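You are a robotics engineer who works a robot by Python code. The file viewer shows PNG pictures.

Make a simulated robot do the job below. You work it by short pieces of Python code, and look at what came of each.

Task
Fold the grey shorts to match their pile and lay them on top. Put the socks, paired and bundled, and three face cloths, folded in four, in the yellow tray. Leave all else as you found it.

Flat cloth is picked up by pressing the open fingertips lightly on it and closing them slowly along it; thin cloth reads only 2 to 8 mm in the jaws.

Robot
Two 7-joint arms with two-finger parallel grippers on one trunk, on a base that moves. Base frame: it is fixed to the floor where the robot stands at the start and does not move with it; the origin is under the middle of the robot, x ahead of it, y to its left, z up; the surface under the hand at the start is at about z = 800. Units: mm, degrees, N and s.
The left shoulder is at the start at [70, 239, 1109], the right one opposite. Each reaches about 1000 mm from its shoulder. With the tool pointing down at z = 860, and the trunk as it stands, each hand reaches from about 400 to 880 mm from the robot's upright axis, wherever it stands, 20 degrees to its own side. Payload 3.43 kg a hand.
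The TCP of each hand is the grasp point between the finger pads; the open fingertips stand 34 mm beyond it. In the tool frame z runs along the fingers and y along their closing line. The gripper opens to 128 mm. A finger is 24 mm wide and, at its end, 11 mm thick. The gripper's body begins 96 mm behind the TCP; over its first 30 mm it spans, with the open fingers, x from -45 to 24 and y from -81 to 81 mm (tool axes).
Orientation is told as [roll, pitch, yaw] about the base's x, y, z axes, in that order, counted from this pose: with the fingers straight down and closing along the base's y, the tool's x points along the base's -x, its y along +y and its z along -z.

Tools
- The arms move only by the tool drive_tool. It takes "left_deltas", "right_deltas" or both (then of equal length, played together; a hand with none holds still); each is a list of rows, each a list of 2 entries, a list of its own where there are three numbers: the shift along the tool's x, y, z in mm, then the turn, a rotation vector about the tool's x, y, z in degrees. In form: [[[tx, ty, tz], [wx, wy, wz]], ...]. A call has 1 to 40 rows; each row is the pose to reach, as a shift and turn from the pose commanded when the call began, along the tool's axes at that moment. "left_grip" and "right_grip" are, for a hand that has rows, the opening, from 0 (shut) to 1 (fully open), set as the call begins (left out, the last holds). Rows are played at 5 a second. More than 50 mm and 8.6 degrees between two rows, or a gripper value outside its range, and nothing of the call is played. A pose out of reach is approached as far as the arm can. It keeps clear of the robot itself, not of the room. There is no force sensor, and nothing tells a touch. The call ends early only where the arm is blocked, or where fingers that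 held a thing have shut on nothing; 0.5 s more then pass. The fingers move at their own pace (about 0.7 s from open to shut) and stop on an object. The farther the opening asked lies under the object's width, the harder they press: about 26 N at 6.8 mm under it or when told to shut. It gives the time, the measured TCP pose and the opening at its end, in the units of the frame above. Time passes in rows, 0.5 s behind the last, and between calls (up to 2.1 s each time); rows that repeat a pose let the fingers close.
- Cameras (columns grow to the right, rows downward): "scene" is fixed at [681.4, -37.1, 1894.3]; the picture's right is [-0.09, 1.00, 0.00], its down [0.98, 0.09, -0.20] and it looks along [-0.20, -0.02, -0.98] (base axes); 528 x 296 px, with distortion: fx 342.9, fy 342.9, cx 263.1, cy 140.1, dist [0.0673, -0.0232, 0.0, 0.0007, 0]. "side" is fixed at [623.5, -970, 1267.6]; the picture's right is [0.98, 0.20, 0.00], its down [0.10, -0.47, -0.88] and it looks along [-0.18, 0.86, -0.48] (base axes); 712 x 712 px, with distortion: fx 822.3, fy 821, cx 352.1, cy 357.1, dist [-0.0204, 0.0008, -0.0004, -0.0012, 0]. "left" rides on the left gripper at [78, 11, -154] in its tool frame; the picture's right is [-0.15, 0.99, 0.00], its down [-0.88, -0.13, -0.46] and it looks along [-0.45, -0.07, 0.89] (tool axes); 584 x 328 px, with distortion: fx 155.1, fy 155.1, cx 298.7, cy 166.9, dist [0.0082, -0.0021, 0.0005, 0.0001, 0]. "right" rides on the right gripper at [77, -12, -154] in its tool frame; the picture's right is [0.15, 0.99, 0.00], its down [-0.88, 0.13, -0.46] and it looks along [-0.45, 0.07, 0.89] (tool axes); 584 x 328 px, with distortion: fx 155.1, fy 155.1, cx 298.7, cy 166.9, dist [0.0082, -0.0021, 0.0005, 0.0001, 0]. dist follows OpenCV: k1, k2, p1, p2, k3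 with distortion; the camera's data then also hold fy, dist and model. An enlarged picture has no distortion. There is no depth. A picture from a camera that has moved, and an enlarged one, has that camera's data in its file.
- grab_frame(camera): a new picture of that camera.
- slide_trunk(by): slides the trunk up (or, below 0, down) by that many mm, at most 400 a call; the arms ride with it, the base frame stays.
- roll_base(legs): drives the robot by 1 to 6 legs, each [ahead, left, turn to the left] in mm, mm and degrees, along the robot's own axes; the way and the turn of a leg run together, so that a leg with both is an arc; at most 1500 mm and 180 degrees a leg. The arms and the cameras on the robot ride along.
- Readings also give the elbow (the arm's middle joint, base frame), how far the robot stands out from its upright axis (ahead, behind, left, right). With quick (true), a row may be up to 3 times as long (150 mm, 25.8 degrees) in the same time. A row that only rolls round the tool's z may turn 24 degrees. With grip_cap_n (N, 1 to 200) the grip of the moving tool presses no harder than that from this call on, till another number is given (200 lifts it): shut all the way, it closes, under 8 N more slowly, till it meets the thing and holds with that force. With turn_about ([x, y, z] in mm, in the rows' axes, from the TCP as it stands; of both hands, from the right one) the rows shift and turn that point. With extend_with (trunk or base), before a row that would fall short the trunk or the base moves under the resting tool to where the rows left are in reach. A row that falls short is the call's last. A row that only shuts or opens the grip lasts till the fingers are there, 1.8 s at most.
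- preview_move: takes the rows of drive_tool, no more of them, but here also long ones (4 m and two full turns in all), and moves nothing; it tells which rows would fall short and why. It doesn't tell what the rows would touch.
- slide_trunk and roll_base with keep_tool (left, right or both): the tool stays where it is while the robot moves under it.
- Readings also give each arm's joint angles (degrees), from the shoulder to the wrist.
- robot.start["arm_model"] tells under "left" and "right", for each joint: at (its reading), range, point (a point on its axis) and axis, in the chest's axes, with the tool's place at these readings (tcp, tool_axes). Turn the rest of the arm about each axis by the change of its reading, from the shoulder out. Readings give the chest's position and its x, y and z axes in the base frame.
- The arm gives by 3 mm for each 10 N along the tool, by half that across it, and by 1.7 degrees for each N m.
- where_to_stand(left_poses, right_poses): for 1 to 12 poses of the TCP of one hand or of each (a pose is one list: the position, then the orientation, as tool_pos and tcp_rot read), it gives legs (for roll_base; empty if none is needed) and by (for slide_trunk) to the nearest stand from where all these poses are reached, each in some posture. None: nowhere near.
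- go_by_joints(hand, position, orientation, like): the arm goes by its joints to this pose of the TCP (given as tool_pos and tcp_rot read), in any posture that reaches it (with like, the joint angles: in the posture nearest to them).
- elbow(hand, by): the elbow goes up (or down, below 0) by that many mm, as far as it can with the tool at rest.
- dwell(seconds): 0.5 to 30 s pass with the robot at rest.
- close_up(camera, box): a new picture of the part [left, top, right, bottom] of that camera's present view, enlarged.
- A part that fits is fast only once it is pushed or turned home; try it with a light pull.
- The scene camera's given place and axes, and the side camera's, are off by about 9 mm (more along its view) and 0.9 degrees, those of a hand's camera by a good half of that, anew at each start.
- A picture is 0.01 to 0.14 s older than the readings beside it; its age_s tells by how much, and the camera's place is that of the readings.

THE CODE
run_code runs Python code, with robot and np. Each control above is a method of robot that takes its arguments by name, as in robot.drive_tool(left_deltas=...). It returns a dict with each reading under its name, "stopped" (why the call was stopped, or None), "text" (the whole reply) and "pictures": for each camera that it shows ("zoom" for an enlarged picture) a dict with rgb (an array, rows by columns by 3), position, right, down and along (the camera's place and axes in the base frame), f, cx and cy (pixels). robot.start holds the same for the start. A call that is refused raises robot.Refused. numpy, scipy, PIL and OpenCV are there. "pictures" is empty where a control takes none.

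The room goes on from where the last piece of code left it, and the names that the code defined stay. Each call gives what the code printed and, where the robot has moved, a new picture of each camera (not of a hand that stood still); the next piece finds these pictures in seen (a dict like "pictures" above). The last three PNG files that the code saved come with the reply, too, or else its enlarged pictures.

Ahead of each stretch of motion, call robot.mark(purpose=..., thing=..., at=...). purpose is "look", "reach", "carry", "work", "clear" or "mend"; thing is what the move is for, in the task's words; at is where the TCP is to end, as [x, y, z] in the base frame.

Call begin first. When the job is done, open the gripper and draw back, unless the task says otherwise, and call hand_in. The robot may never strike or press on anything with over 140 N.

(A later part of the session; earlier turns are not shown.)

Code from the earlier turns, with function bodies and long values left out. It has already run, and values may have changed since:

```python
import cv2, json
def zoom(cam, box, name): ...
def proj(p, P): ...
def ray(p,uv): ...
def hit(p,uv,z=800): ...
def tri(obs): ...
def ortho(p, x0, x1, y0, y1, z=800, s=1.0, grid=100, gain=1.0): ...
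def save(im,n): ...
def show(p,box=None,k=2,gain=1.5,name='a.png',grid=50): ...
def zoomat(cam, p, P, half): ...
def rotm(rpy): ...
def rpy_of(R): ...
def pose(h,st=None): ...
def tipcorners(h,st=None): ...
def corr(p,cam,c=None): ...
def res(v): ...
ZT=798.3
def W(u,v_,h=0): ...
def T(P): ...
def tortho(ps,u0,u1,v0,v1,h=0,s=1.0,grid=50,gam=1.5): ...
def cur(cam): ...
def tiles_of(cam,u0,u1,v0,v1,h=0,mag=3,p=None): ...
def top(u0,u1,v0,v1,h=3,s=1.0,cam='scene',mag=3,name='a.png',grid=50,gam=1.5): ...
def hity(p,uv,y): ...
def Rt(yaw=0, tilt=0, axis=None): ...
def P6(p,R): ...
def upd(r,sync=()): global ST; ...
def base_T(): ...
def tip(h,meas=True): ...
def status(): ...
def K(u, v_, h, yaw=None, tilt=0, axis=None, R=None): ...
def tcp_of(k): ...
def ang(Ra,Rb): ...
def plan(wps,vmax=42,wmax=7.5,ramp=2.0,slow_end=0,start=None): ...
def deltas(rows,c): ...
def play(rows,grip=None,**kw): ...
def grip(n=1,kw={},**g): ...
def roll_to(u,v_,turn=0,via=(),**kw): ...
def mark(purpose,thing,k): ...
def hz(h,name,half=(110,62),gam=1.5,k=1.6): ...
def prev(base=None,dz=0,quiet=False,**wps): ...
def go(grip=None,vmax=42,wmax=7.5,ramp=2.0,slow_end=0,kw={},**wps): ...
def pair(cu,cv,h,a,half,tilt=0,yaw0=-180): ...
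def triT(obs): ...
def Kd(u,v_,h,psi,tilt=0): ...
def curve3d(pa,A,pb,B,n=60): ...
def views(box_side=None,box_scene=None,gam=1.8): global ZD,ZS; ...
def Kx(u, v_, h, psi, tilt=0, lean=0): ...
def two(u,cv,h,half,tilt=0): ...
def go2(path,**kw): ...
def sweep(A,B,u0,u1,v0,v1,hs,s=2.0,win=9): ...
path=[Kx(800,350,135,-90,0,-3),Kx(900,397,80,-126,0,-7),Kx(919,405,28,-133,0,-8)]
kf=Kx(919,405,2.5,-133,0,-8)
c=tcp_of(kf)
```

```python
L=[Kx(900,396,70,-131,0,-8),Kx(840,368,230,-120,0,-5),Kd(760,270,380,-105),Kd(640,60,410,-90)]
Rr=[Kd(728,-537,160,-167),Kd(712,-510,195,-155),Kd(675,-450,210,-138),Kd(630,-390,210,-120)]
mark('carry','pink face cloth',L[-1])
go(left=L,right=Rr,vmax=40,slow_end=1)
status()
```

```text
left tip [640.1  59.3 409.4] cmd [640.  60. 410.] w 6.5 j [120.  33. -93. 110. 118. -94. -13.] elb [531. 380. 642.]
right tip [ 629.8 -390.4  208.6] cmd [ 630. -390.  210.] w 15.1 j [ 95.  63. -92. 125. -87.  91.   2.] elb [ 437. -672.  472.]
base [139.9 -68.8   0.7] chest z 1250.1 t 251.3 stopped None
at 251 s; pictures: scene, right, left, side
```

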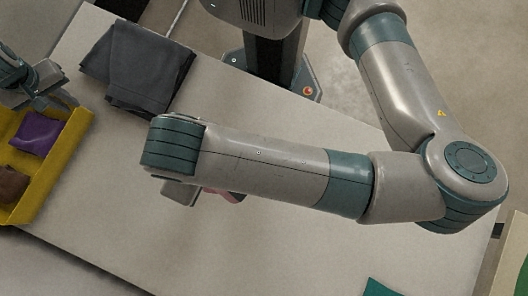

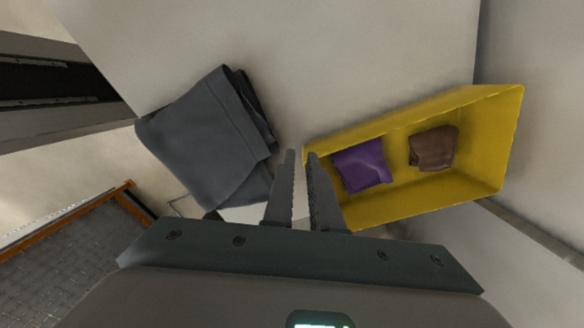

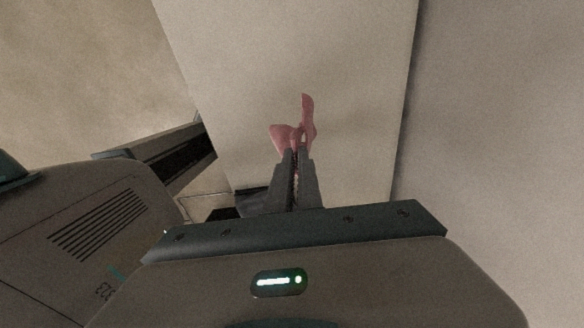

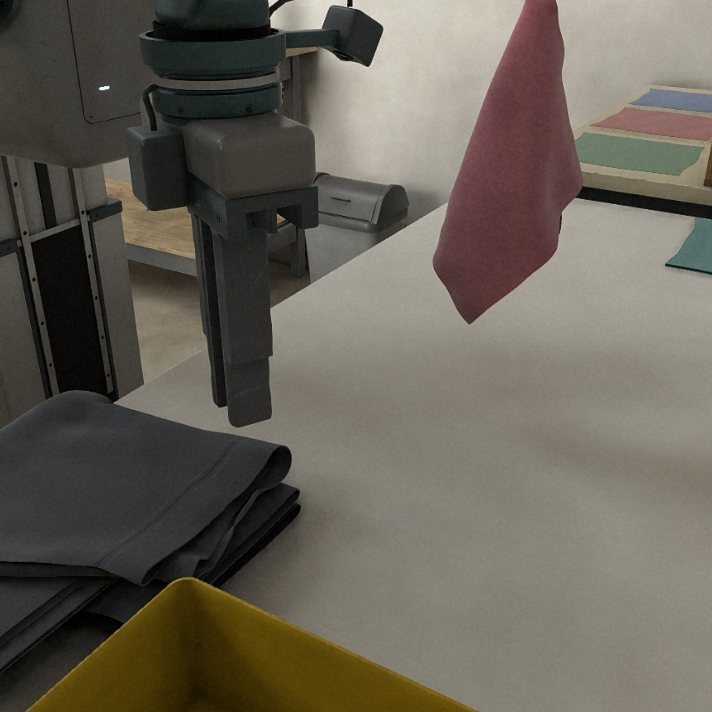

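```python
zs=zoom('side',[380,0,660,340],'a.png')
zl=zoom('left',[240,85,350,170],'b.png'); show(zl,k=2,gain=1.5,name='b.png')
show(zs,k=1.3,gain=1.6,name='a.png')
zc=zoom('scene',[160,150,290,230],'c.png')
print(zs['rgb'].shape, zl['rgb'].shape, zc['rgb'].shape)
```

```text
(712, 712, 3) (327, 584, 3) (296, 528, 3)
at 255 s; pictures: b.png, a.png, c.png
```

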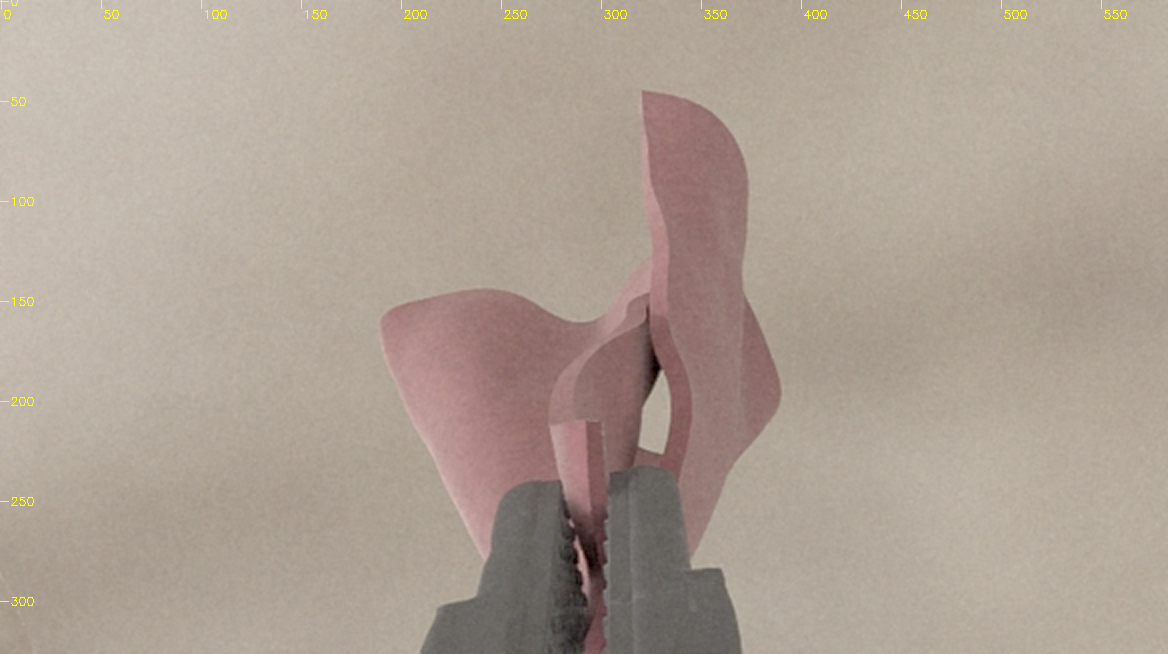

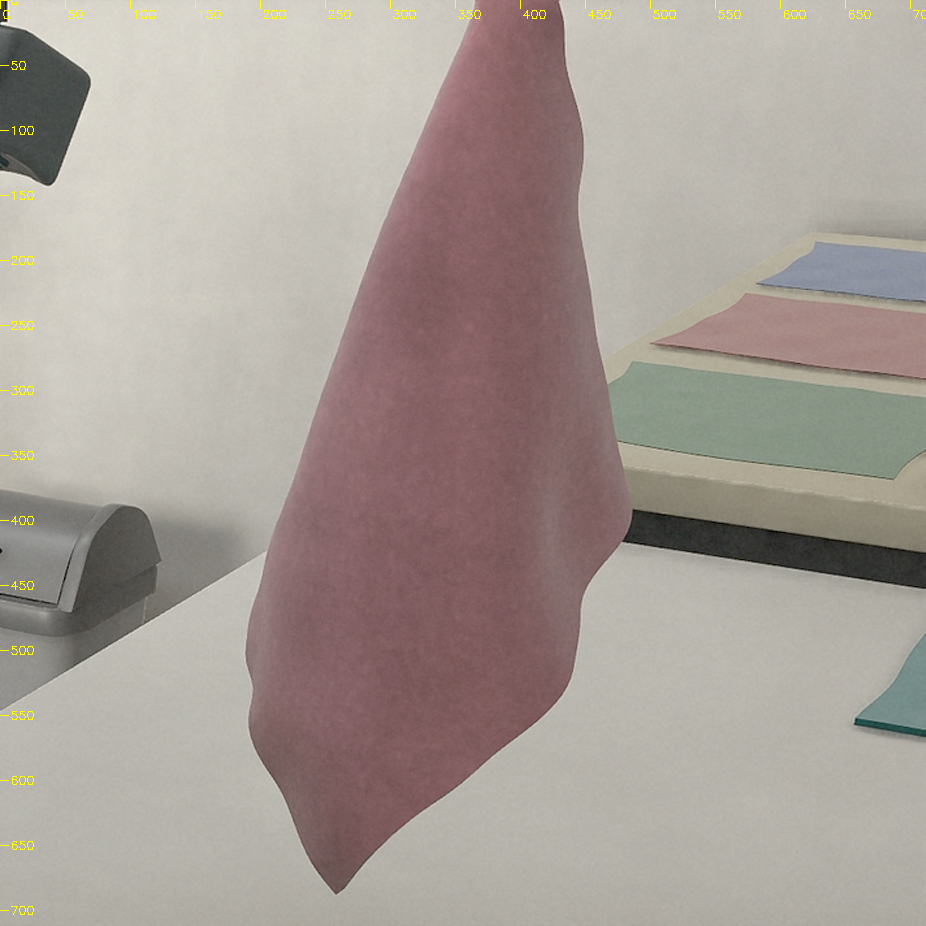

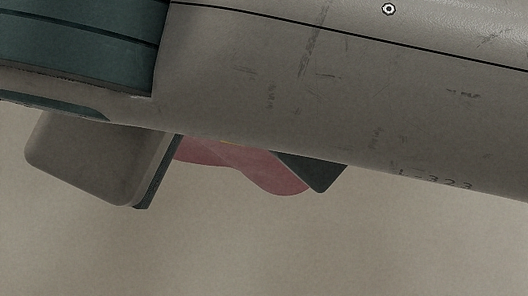

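```python
a=corr(zl,'left'); s_=corr(zs,'side'); c_=corr(zc,'scene')
print(T(a['position']).round(), T(s_['position']).round())
for nm,uv in dict(P2=(321,45),s1=(355,55),s2=(373,90),s3=(371,140),b=(390,197),s4=(360,240),L=(190,160),L2=(245,145),L3=(290,160),P4=(325,128)).items():
    print(nm,[T(hit(a,uv,ZT+h))[:2].round().tolist() for h in (120,170,220)])
for nm,uv in dict(P3=(258,686),R1=(485,400),R2=(435,530),L1=(190,500),L2=(192,560)).items():
    d=hit(s_,uv,ZT)-s_['position']; d=T(s_['position']+d)-T(s_['position']); o=T(s_['position'])
    print(nm,[(o+d*(v-o[1])/d[1]).round().tolist() for v in (0,50,100,150)])
for uv in [(290,196),(310,185),(240,175),(180,160)]:
    print(uv,[T(hit(c_,uv,ZT+h))[:2].round().tolist() for h in (120,170,220)])
```

```text
[653. 140. 599.] [ 903. -718.  469.]
P2 [[659.0, 115.0], [659.0, 118.0], [658.0, 120.0]]
s1 [[683.0, 104.0], [680.0, 108.0], [677.0, 112.0]]
s2 [[694.0, 78.0], [689.0, 85.0], [685.0, 91.0]]
s3 [[688.0, 42.0], [685.0, 52.0], [681.0, 62.0]]
b [[699.0, -6.0], [694.0, 9.0], [689.0, 25.0]]
s4 [[671.0, -39.0], [669.0, -20.0], [667.0, -2.0]]
L [[545.0, 48.0], [556.0, 58.0], [567.0, 67.0]]
L2 [[590.0, 53.0], [597.0, 62.0], [603.0, 71.0]]
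L3 [[623.0, 36.0], [626.0, 47.0], [630.0, 58.0]]
P4 [[654.0, 56.0], [654.0, 65.0], [654.0, 74.0]]
P3 [[618.0, 0.0, 97.0], [598.0, 50.0, 72.0], [578.0, 100.0, 46.0], [559.0, 150.0, 20.0]]
R1 [[711.0, 0.0, 257.0], [698.0, 50.0, 242.0], [684.0, 100.0, 227.0], [671.0, 150.0, 212.0]]
R2 [[697.0, 0.0, 195.0], [682.0, 50.0, 176.0], [668.0, 100.0, 157.0], [653.0, 150.0, 138.0]]
L1 [[576.0, 0.0, 187.0], [553.0, 50.0, 167.0], [530.0, 100.0, 147.0], [507.0, 150.0, 128.0]]
L2 [[579.0, 0.0, 156.0], [556.0, 50.0, 134.0], [533.0, 100.0, 113.0], [511.0, 150.0, 91.0]]
(290, 196) [[684.0, 92.0], [683.0, 97.0], [681.0, 102.0]]
(310, 185) [[671.0, 102.0], [670.0, 107.0], [669.0, 111.0]]
(240, 175) [[686.0, 52.0], [684.0, 59.0], [683.0, 65.0]]
(180, 160) [[695.0, 6.0], [693.0, 15.0], [691.0, 24.0]]
at 255 s; pictures: none, as the robot has not moved
```

```python
L=[Kd(608,-15,395,-50),Kd(594,-42,358,-8),Kd(625,11,288,-5),Kd(677,101,190,-5),Kd(750,226,48,-5)]
Rr=[Kd(620,-375,210,-121),Kd(605,-345,208,-122),Kd(590,-300,200,-123),Kd(565,-215,180,-124),Kd(545,-90,150,-125)]
mark('work','pink face cloth',L[-1])
go(left=L,right=Rr,grip={'right':42},vmax=30,wmax=7,slow_end=1)
status()
tl=top(450,850,-180,300,h=5,s=2,cam='right',mag=4,name='a.png')
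```

```text
left tip [749.6 226.5  47.9] cmd [750. 226.  48.] w 4.3 j [  98.   42. -123.   98.   92.  -61.   48.] elb [539. 442. 482.]
right tip [545.  -89.3 149.6] cmd [545. -90. 150.] w 42.1 j [ 89.  20. -95. 130. -94.  87.  56.] elb [ 627. -417.  443.]
base [139.9 -68.8   0.7] chest z 1251.2 t 262.1 stopped None
at 262 s; pictures: scene, right, left, side, a.png
```

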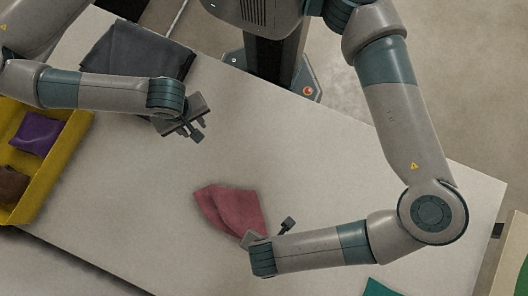

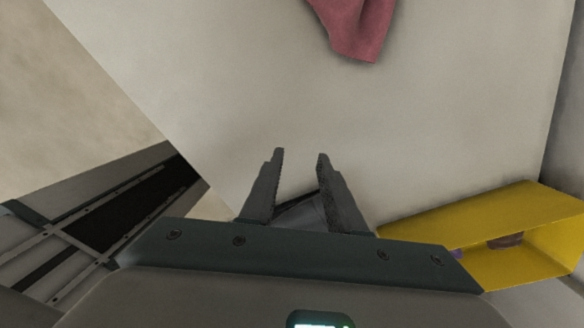

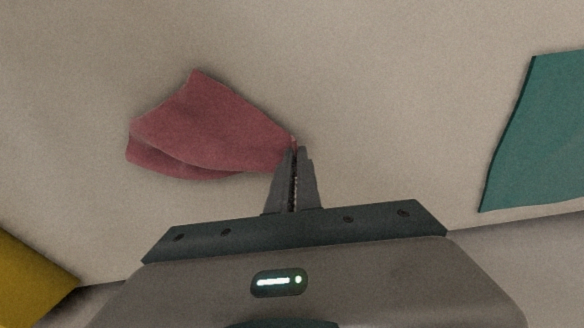

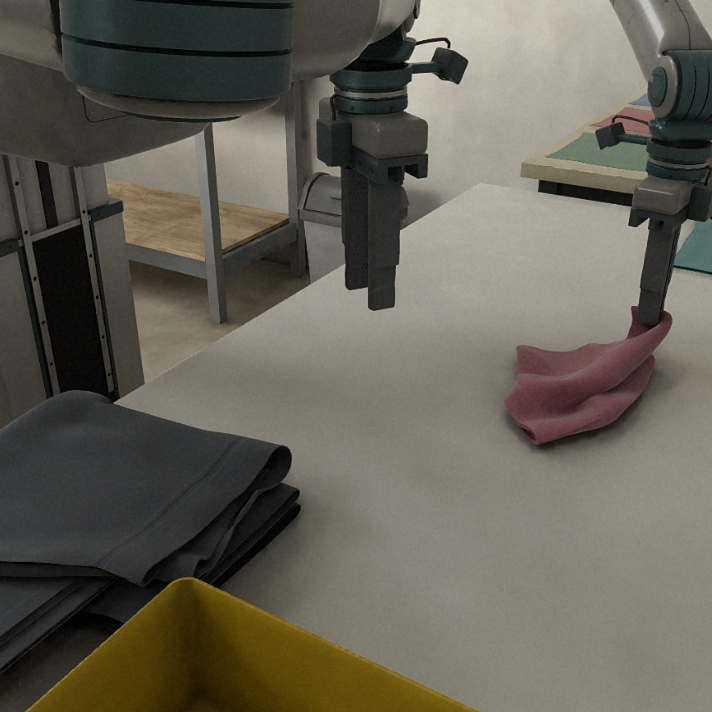

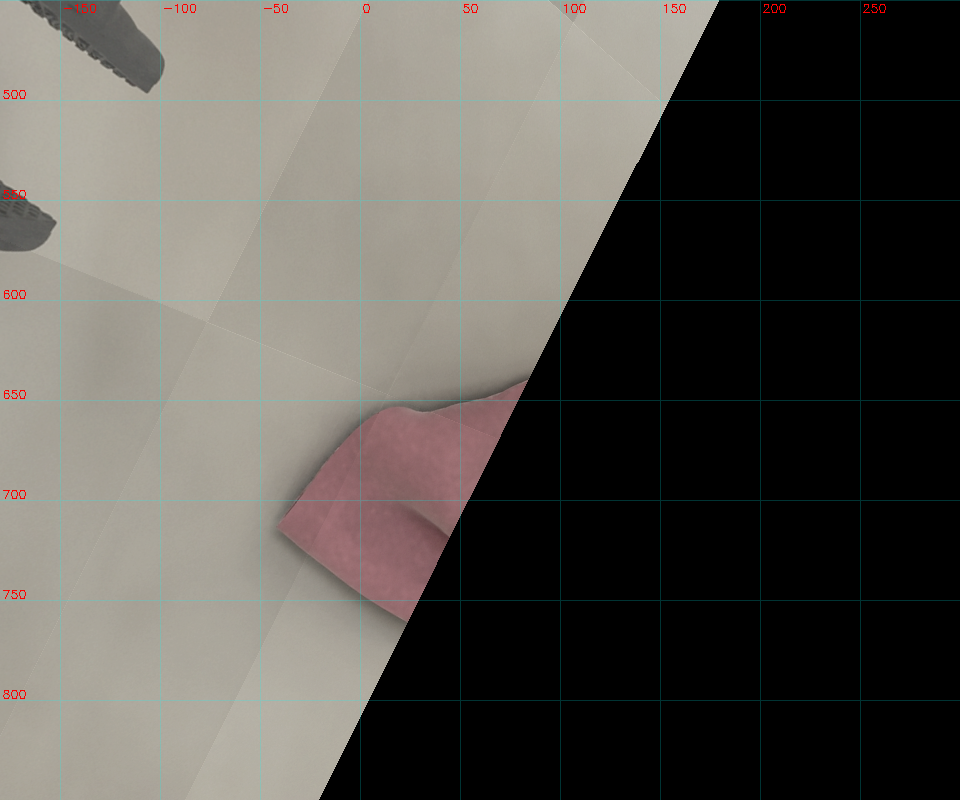

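```python
tl=top(580,860,-80,290,h=8,s=3,cam='left',mag=5,name='a.png')
zs=zoom('side',[490,280,700,470],'b.png'); show(zs,k=1.4,gain=1.6,name='b.png')
ts=top(580,860,-80,290,h=8,s=3,cam='scene',mag=5,name='c.png')
```

```text
at 262 s; pictures: a.png, b.png, c.png
```

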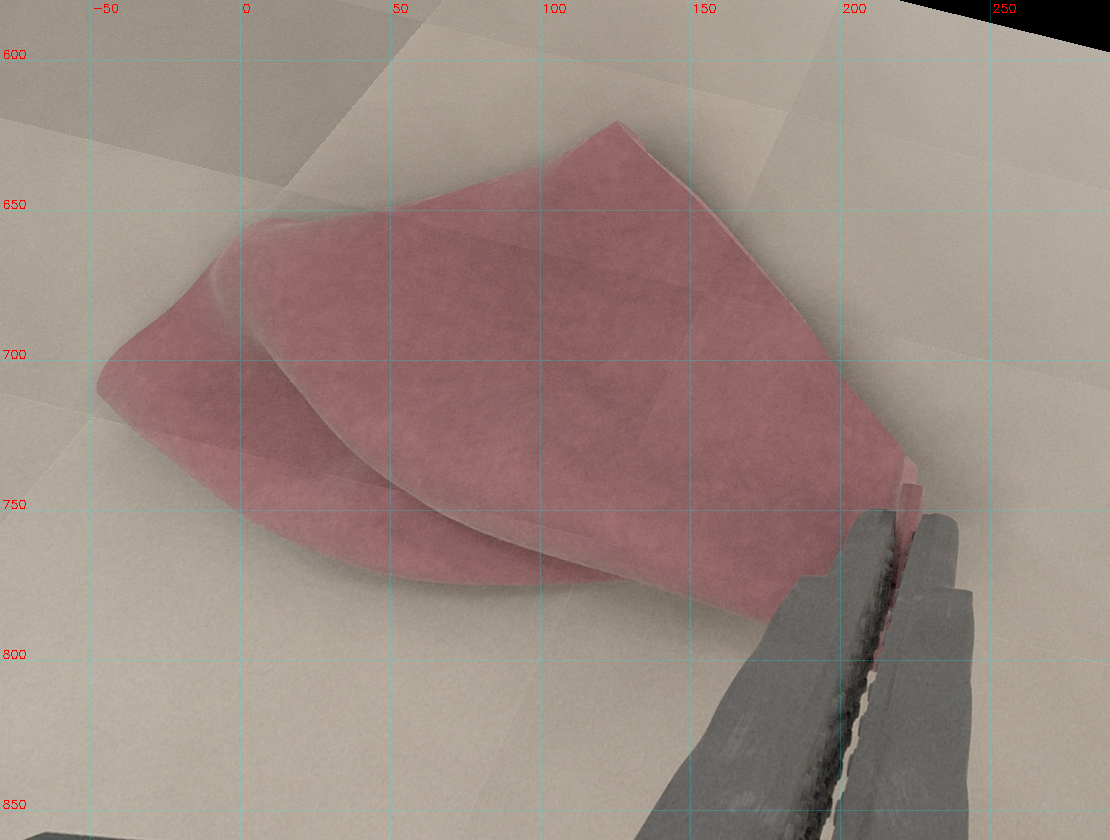

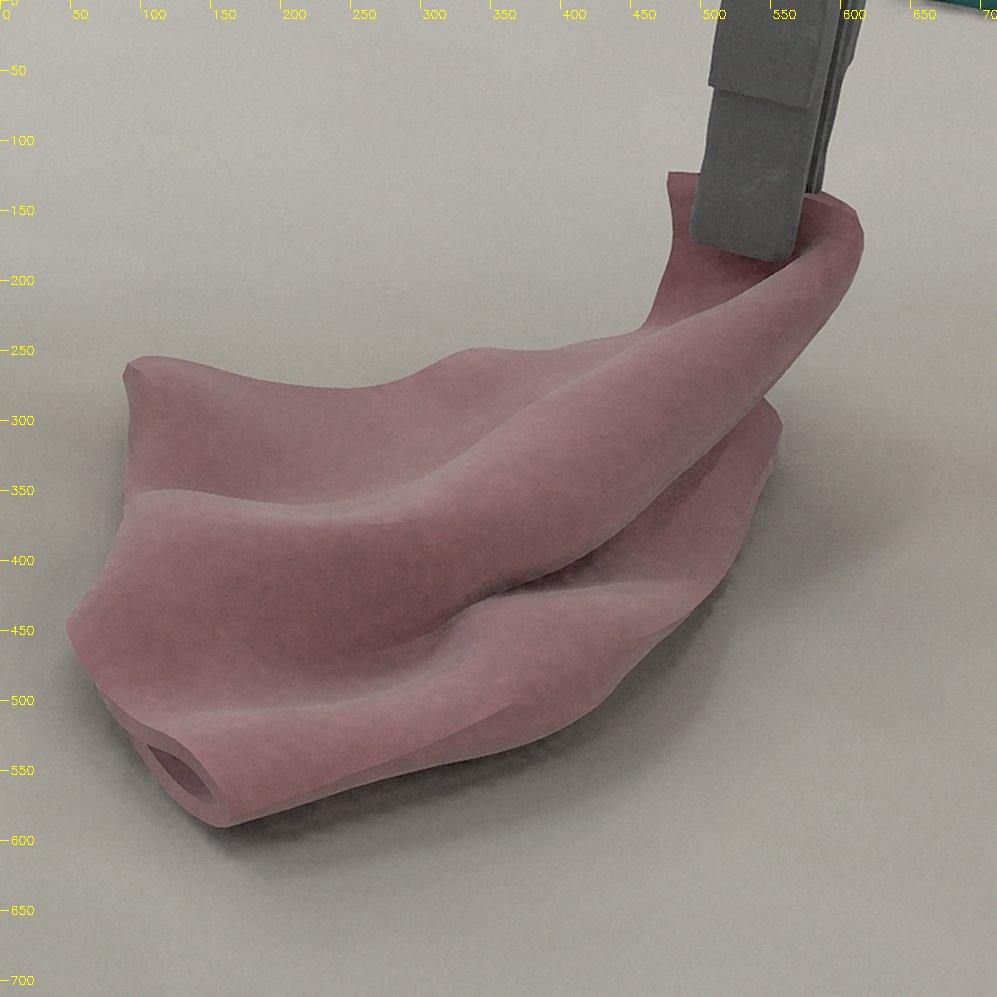

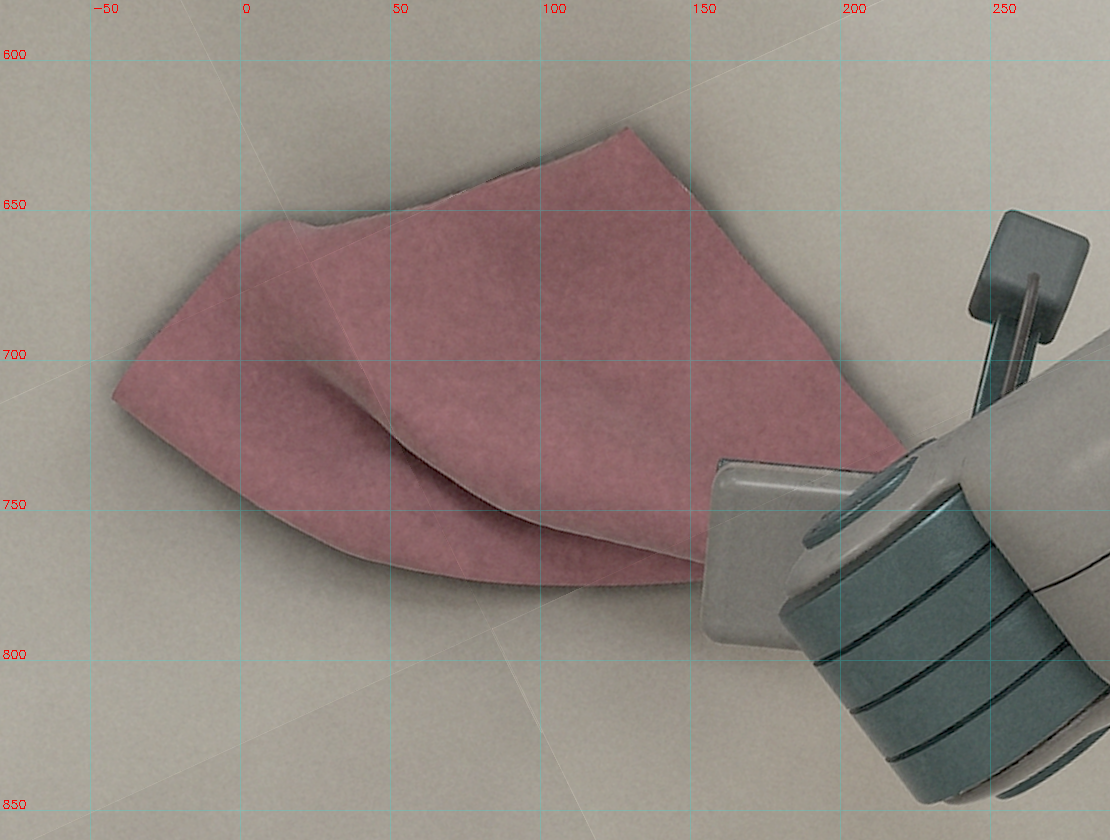

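```python
s_=corr(zs,'side')
pl=tl[0]; ps=ts[0]
print(triT([(pl,proj(pl,W(620.5,126,8))),(ps,proj(ps,W(622.5,129,8))),(s_,(89,263))]))
Hm,Q=sweep(tl,ts,600,790,-20,240,list(range(0,44,1)),s=3,win=16)
col=cv2.applyColorMap((Hm/40*255).clip(0,255).astype(np.uint8),cv2.COLORMAP_JET)[...,::-1].copy(); col[Q<0.3]=0
save(np.hstack([tortho(tl,600,790,-20,240,8,3),col]),'a.png')
for u in range(620,740,10):
    print(u,[ (int(Hm[(u-600)*3,(v+20)*3]) if Q[(u-600)*3,(v+20)*3]>0.3 else -1) for v in range(40,220,10)])
z2=zoom('side',[495,325,600,430],'b.png'); show(z2,k=1.4,gain=1.8,name='b.png')
z3=zoom('left',[150,55,305,145],'c.png'); show(z3,k=2,gain=1.8,name='c.png')
```

```text
(array([622.5, 130.1,  17.2]), array([0.7, 0.7, 0.4]))
620 [-1, -1, -1, -1, -1, 4, 0, 3, 7, 9, 27, 33, -1, -1, -1, -1, -1, -1]
630 [-1, 2, 0, 1, 1, 2, 0, 0, 6, 9, 30, 5, -1, -1, -1, -1, -1, -1]
640 [0, 0, 2, 3, 2, 2, -1, -1, -1, 18, 3, 3, 2, -1, -1, -1, -1, -1]
650 [0, 0, 1, 3, -1, -1, -1, 16, 18, 15, -1, 1, 0, 0, 0, -1, -1, -1]
660 [-1, -1, -1, -1, -1, -1, -1, -1, -1, 10, 8, -1, 22, 20, 0, -1, -1, -1]
670 [31, 29, -1, 20, 14, -1, 7, 7, 7, 7, 6, 5, 21, 18, 13, 4, -1, -1]
680 [32, 30, 25, 20, 15, 14, 6, 6, 6, 5, 4, 4, 4, 9, 16, 4, 9, -1]
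690 [37, 29, 28, 23, 18, -1, 8, 8, 6, 6, 4, 5, 5, 10, 12, 8, 11, 0]
700 [36, 35, 29, 25, 22, 19, 15, 11, 11, 9, 8, 9, 11, 12, 13, 13, 13, 14]
710 [24, 26, -1, 34, 28, -1, 22, 16, 14, 14, 14, 15, 15, 18, 17, 15, 15, 15]
720 [26, 27, 27, 28, 35, 35, -1, -1, -1, 17, -1, -1, -1, 22, 20, 19, 15, 16]
730 [27, 27, 27, 28, 28, -1, -1, 37, 39, 39, -1, -1, -1, -1, -1, -1, -1, -1]
at 262 s; pictures: a.png, b.png, c.png
```

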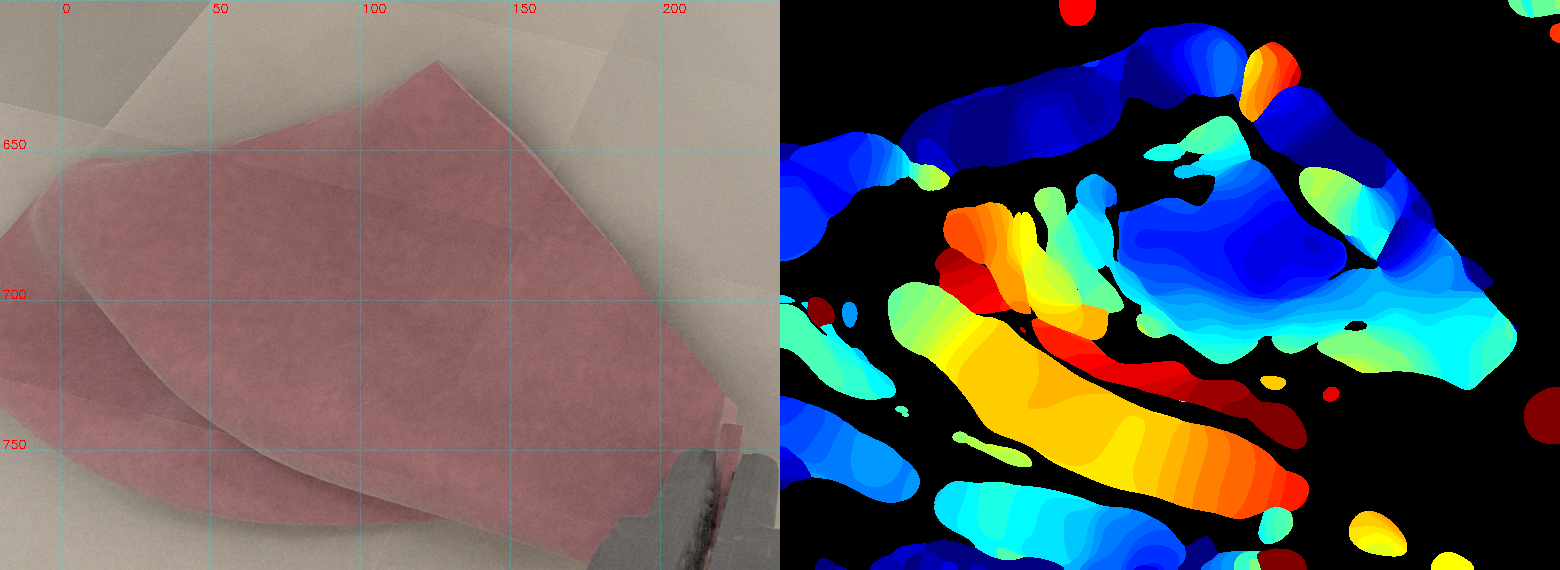

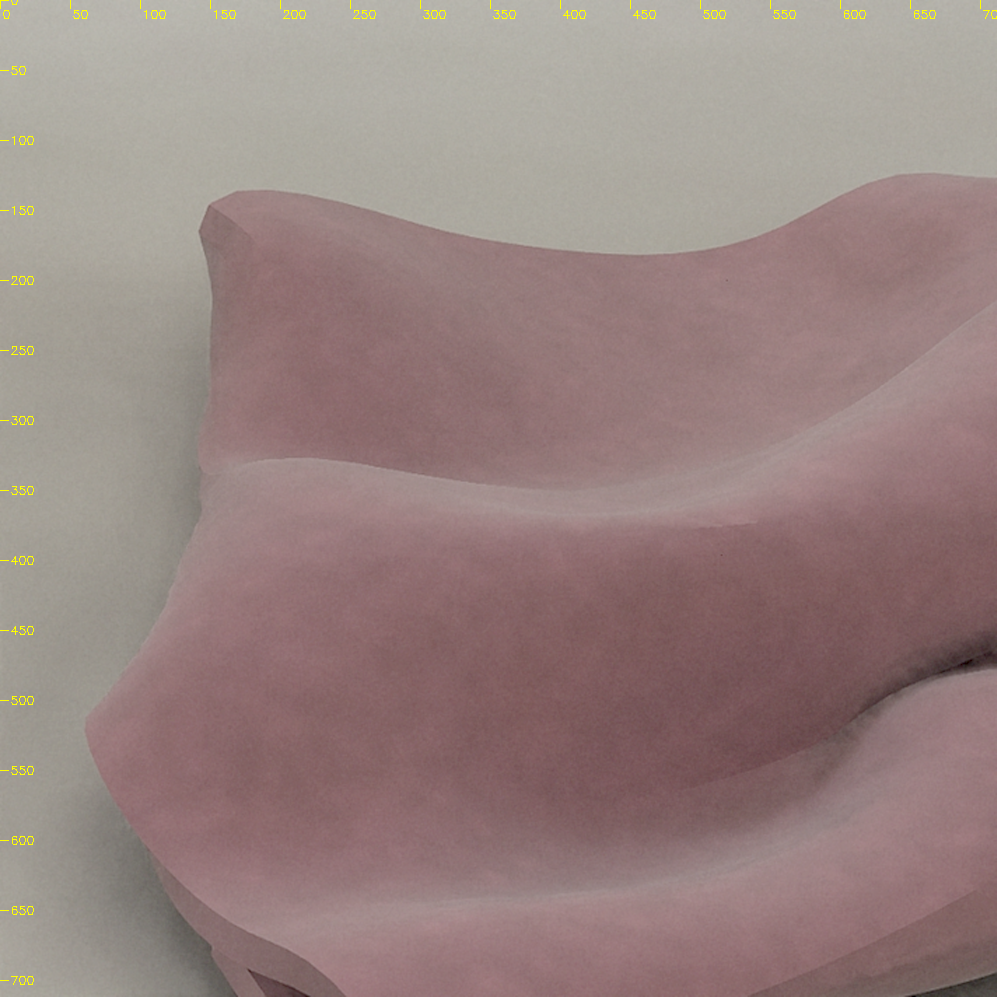

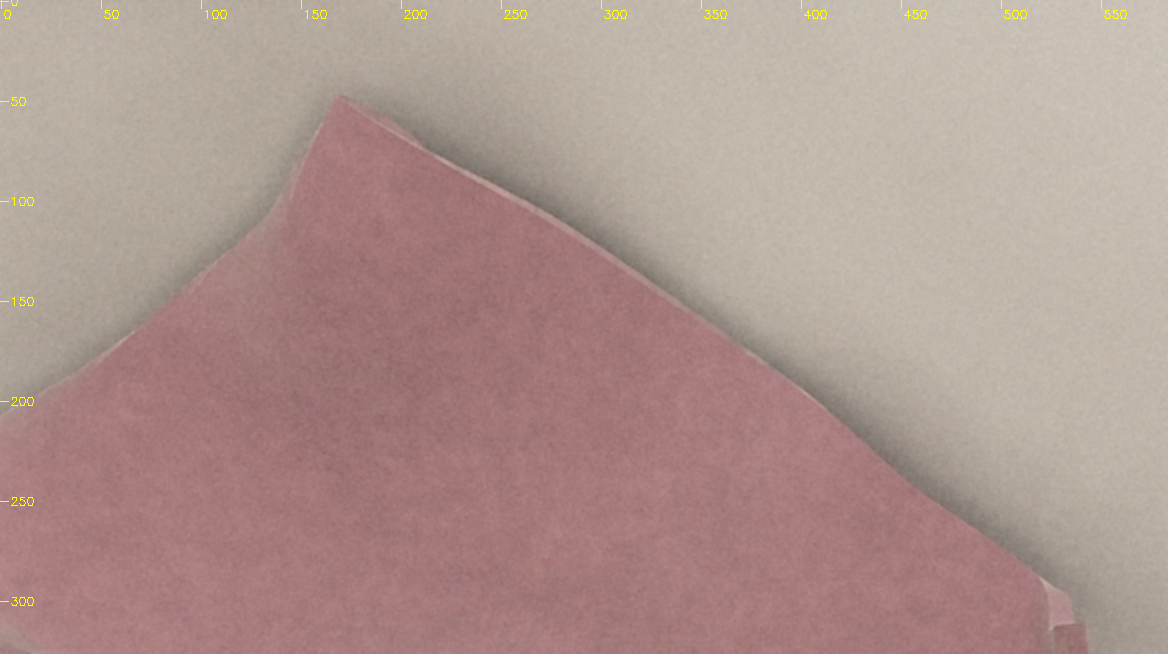

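```python
p=cur('left'); c=proj(corr(p,'left') if False else p,W(630,135,12)); print(c)
z3=zoom('left',[c[0]-24,c[1]-13,c[0]+24,c[1]+14],'a.png'); show(z3,k=2,gain=2.0,name='a.png',grid=0) if False else save(cv2.resize((255*(z3['rgb']/255.)**(1/1.8)).astype(np.uint8),None,fx=2,fy=2),'a.png')
z4=zoom('right',[305,0,400,70],'b.png'); save(cv2.resize((255*(z4['rgb']/255.)**(1/1.8)).astype(np.uint8),None,fx=2,fy=2),'b.png')
z5=zoom('scene',[185,175,255,215],'c.png'); save(cv2.resize((255*(z5['rgb']/255.)**(1/1.8)).astype(np.uint8),None,fx=2,fy=2),'c.png')
```

```text
[202.60251691  73.16372086]
at 262 s; pictures: a.png, b.png, c.png
```

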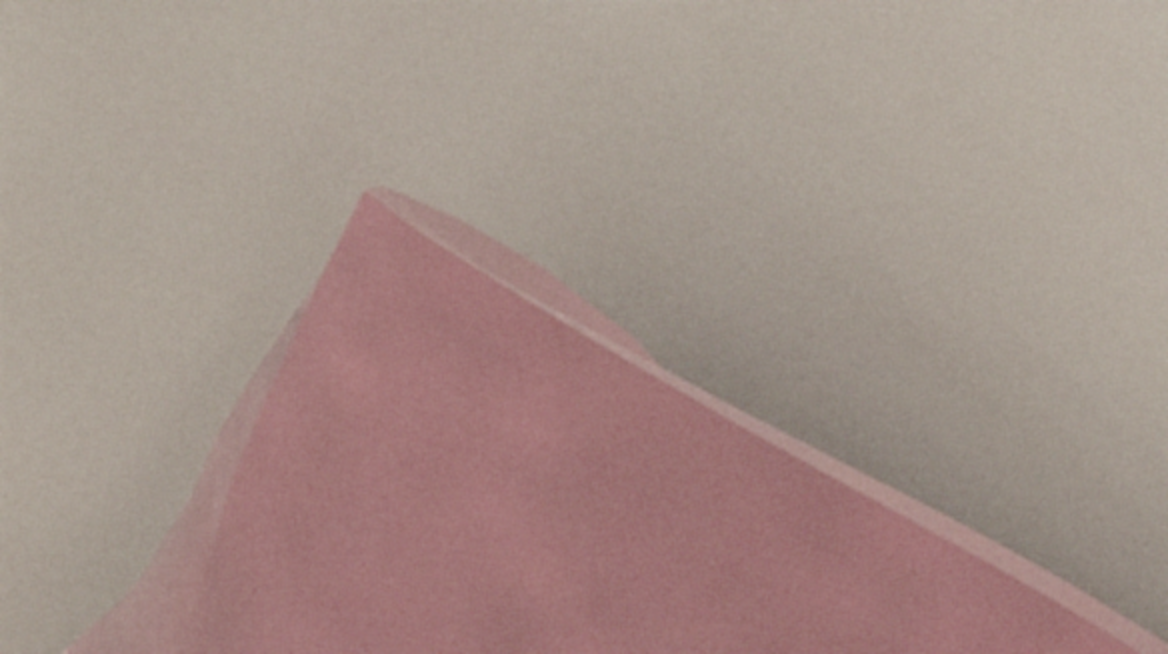

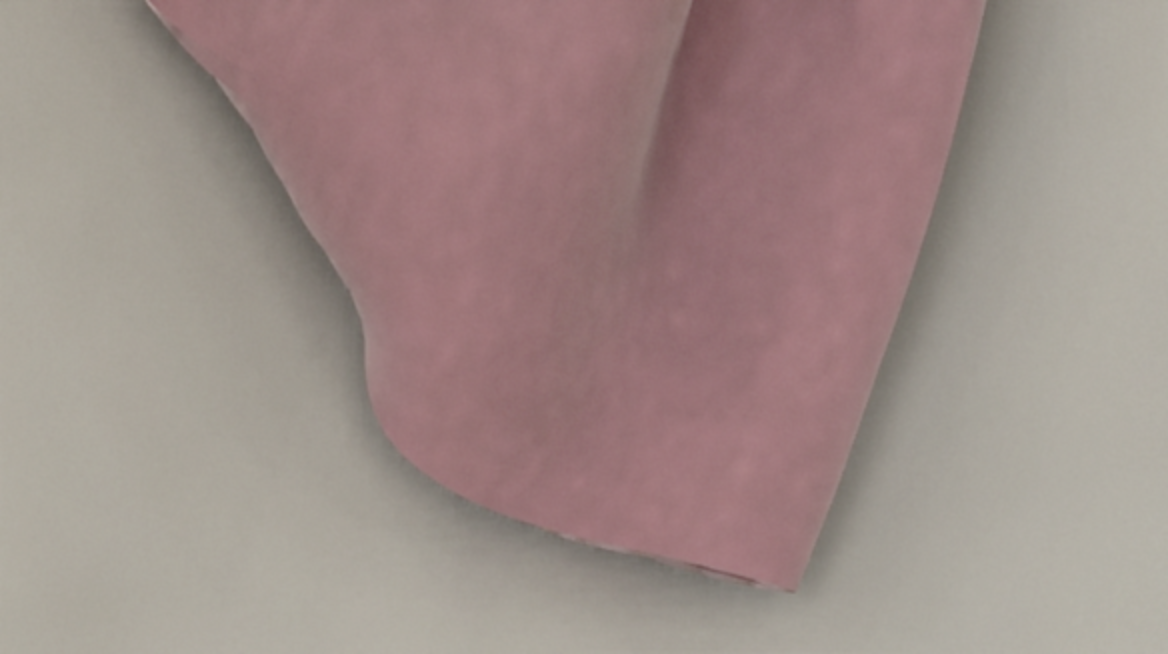

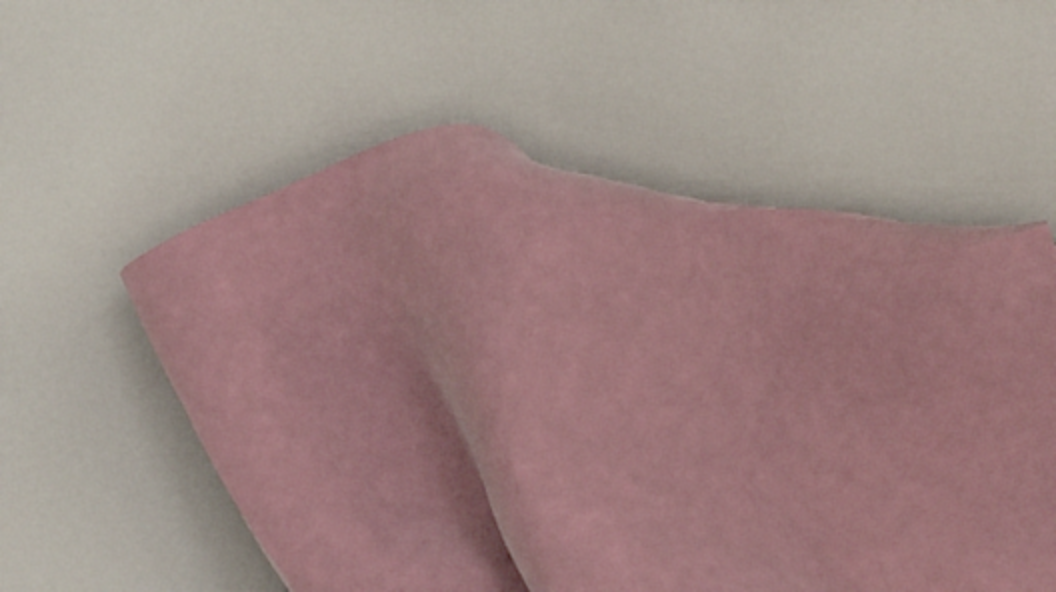

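```python
L=[Kd(790,272,85,-8,-12),Kd(835,322,95,-10,-25)]
Rr=[Kd(575,-5,142,-130),Kd(605,80,135,-135)]
mark('work','pink face cloth',L[-1])
go(left=L,right=Rr,vmax=26,slow_end=1)
status()
tr=top(580,900,0,380,h=8,s=2.6,cam='right',mag=5,name='a.png')
tl=top(580,900,0,380,h=8,s=2.6,cam='left',mag=5,name='b.png')
zs=zoom('side',[520,230,712,420],'c.png'); show(zs,k=1.4,gain=1.6,name='c.png')
```

```text
left tip [835.3 322.2  94.9] cmd [835. 322.  95.] w 4.3 j [  89.   46. -108.   58.  125.  -75.   -7.] elb [525. 460. 434.]
right tip [604.8  80.4 134.7] cmd [605.  80. 135.] w 42.1 j [ 88.  -2. -94. 100. -93.  86.  57.] elb [ 638. -257.  431.]
base [139.9 -68.8   0.7] chest z 1248.8 t 264.6 stopped None
at 265 s; pictures: scene, right, left, side, a.png, b.png, c.png
```

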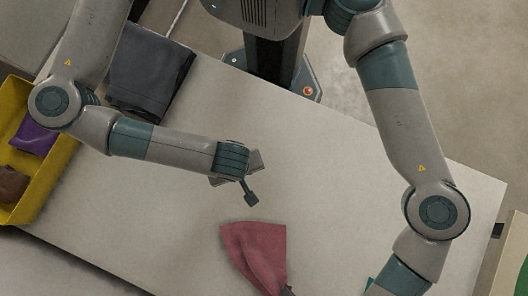

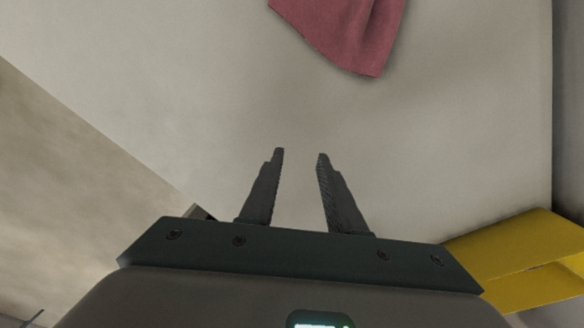

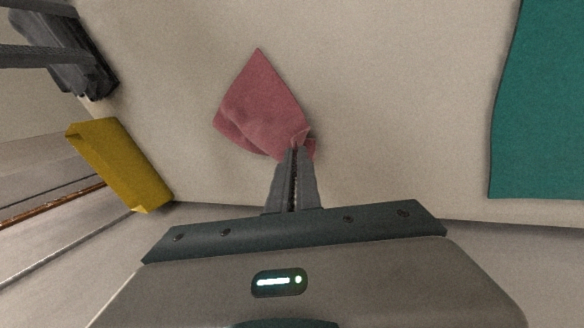

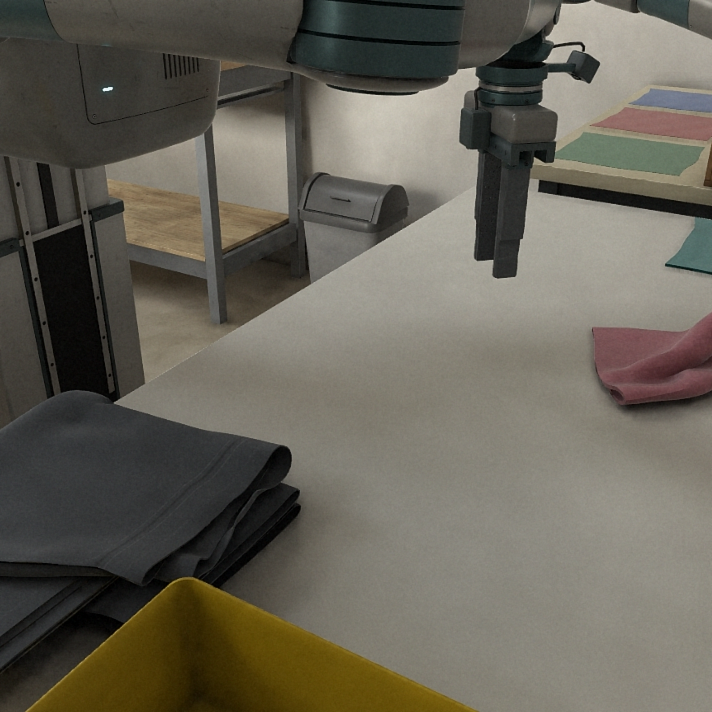

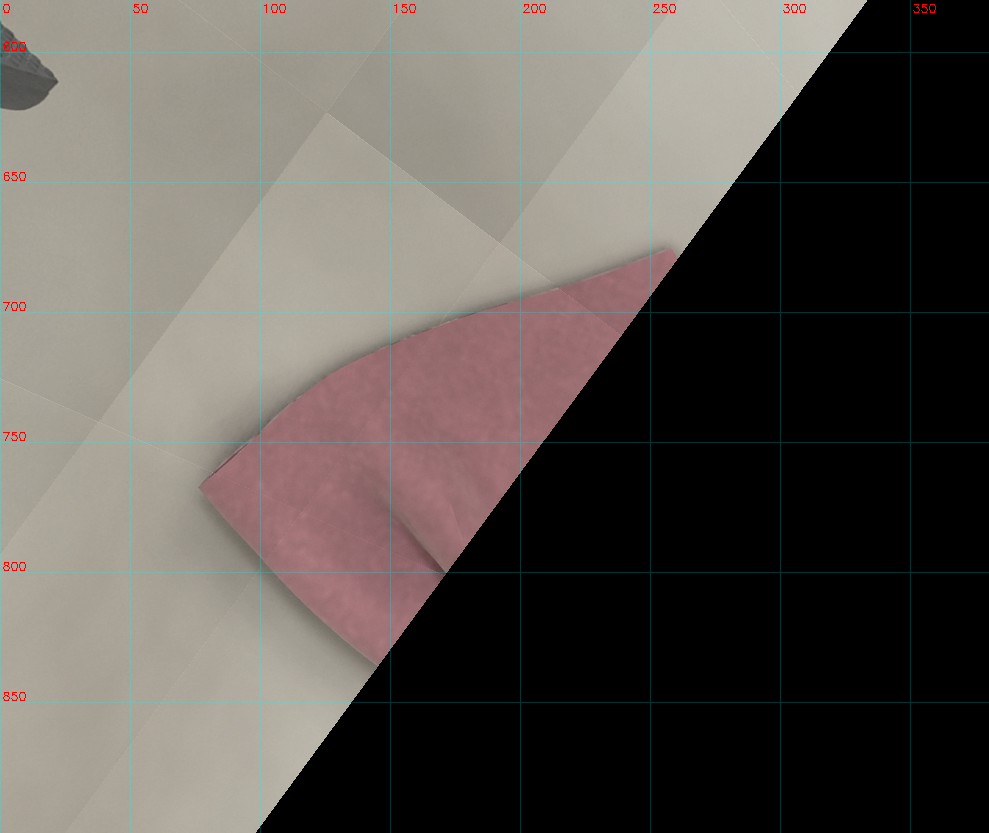

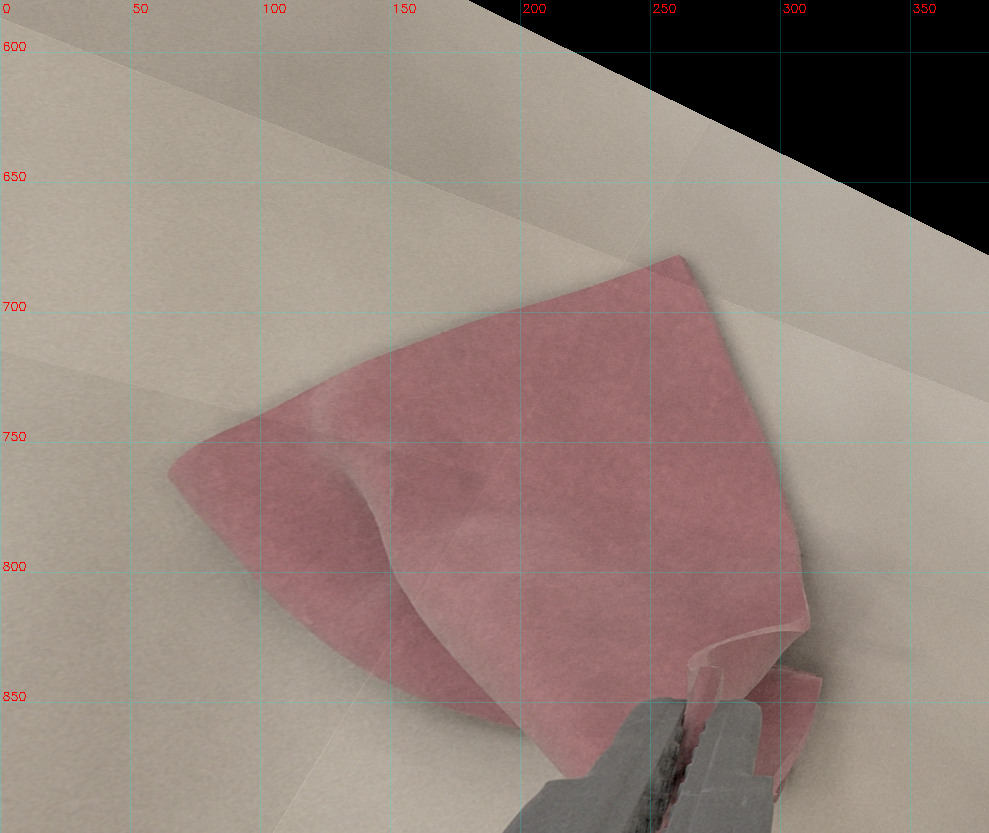

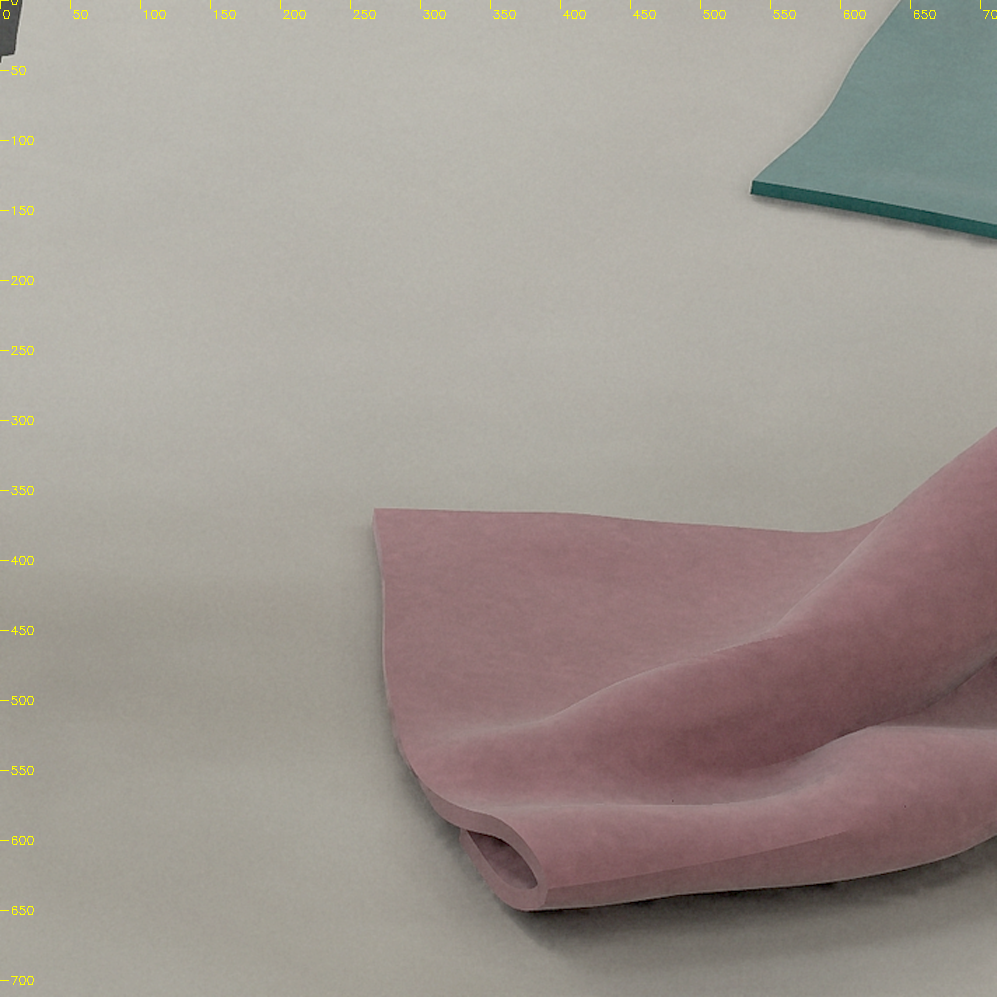

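```python
from scipy.spatial import cKDTree
def box(x,y,z,st=8):
    g=np.meshgrid(*[np.linspace(a,b,max(2,int((b-a)/st)+1)) for a,b in(x,y,z)],indexing='ij'); return np.stack(g,-1).reshape(-1,3)
def handpts(h):
    cy=11 if h=='left' else -12
    w=box((-50,50),(-50,50),(-290,-160)); w=w[np.hypot(w[:,0],w[:,1])<=50]
    return np.vstack([box((-45,24),(-81,81),(-160,-96)),box((50,106),(cy-24,cy+24),(-195,-135)),box((24,70),(cy-10,cy+10),(-200,-160)),w,box((-12,12),(-40,40),(-96,34)),box((-62,62),(-62,62),(-290,-215))])
HP={h:handpts(h) for h in('left','right')}
def gap(kl,kr):
    pl,Rl=tcp_of(kl); pr,Rr_=tcp_of(kr)
    return cKDTree(pl+HP['left']@Rl.T).query(pr+HP['right']@Rr_.T)[0].min().round()
pl=tl[0]; pr=tr[0]
ts=top(640,800,180,330,h=5,s=5,cam='scene',mag=6,name='a.png',grid=20)
tl=top(640,800,180,330,h=5,s=5,cam='left',mag=6,name='b.png',grid=20)
L=[Kd(835,322,95,-10,-35),Kd(835,322,95,-10,-42),Kd(835,322,95,-10,-42)]
Rr=[Kd(655,190,85,-148,1),Kd(695,250,32,-155,3),Kd(699,252.5,3,-155,3)]
print([gap(a,b) for a,b in zip(L,Rr)], prev(left=L,right=Rr))
```

```text
right hand would fall short: row 2, 3 (row 2: joint 2 at its end (1 is at the shoulder); short by 51.0 mm and 4.0 degrees; no clear posture reaches the last pose from here; it does with the base 71.0 mm ahead and 71.0 to the left; it does with the tool turned by [12.0, -9.0, 1.0] degrees about the base axes; with extend_with the robot looks for a place from which the rows are in reach)
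[np.float64(104.0), np.float64(47.0), np.float64(40.0)] False
at 265 s; pictures: scene, side, a.png, b.png
```

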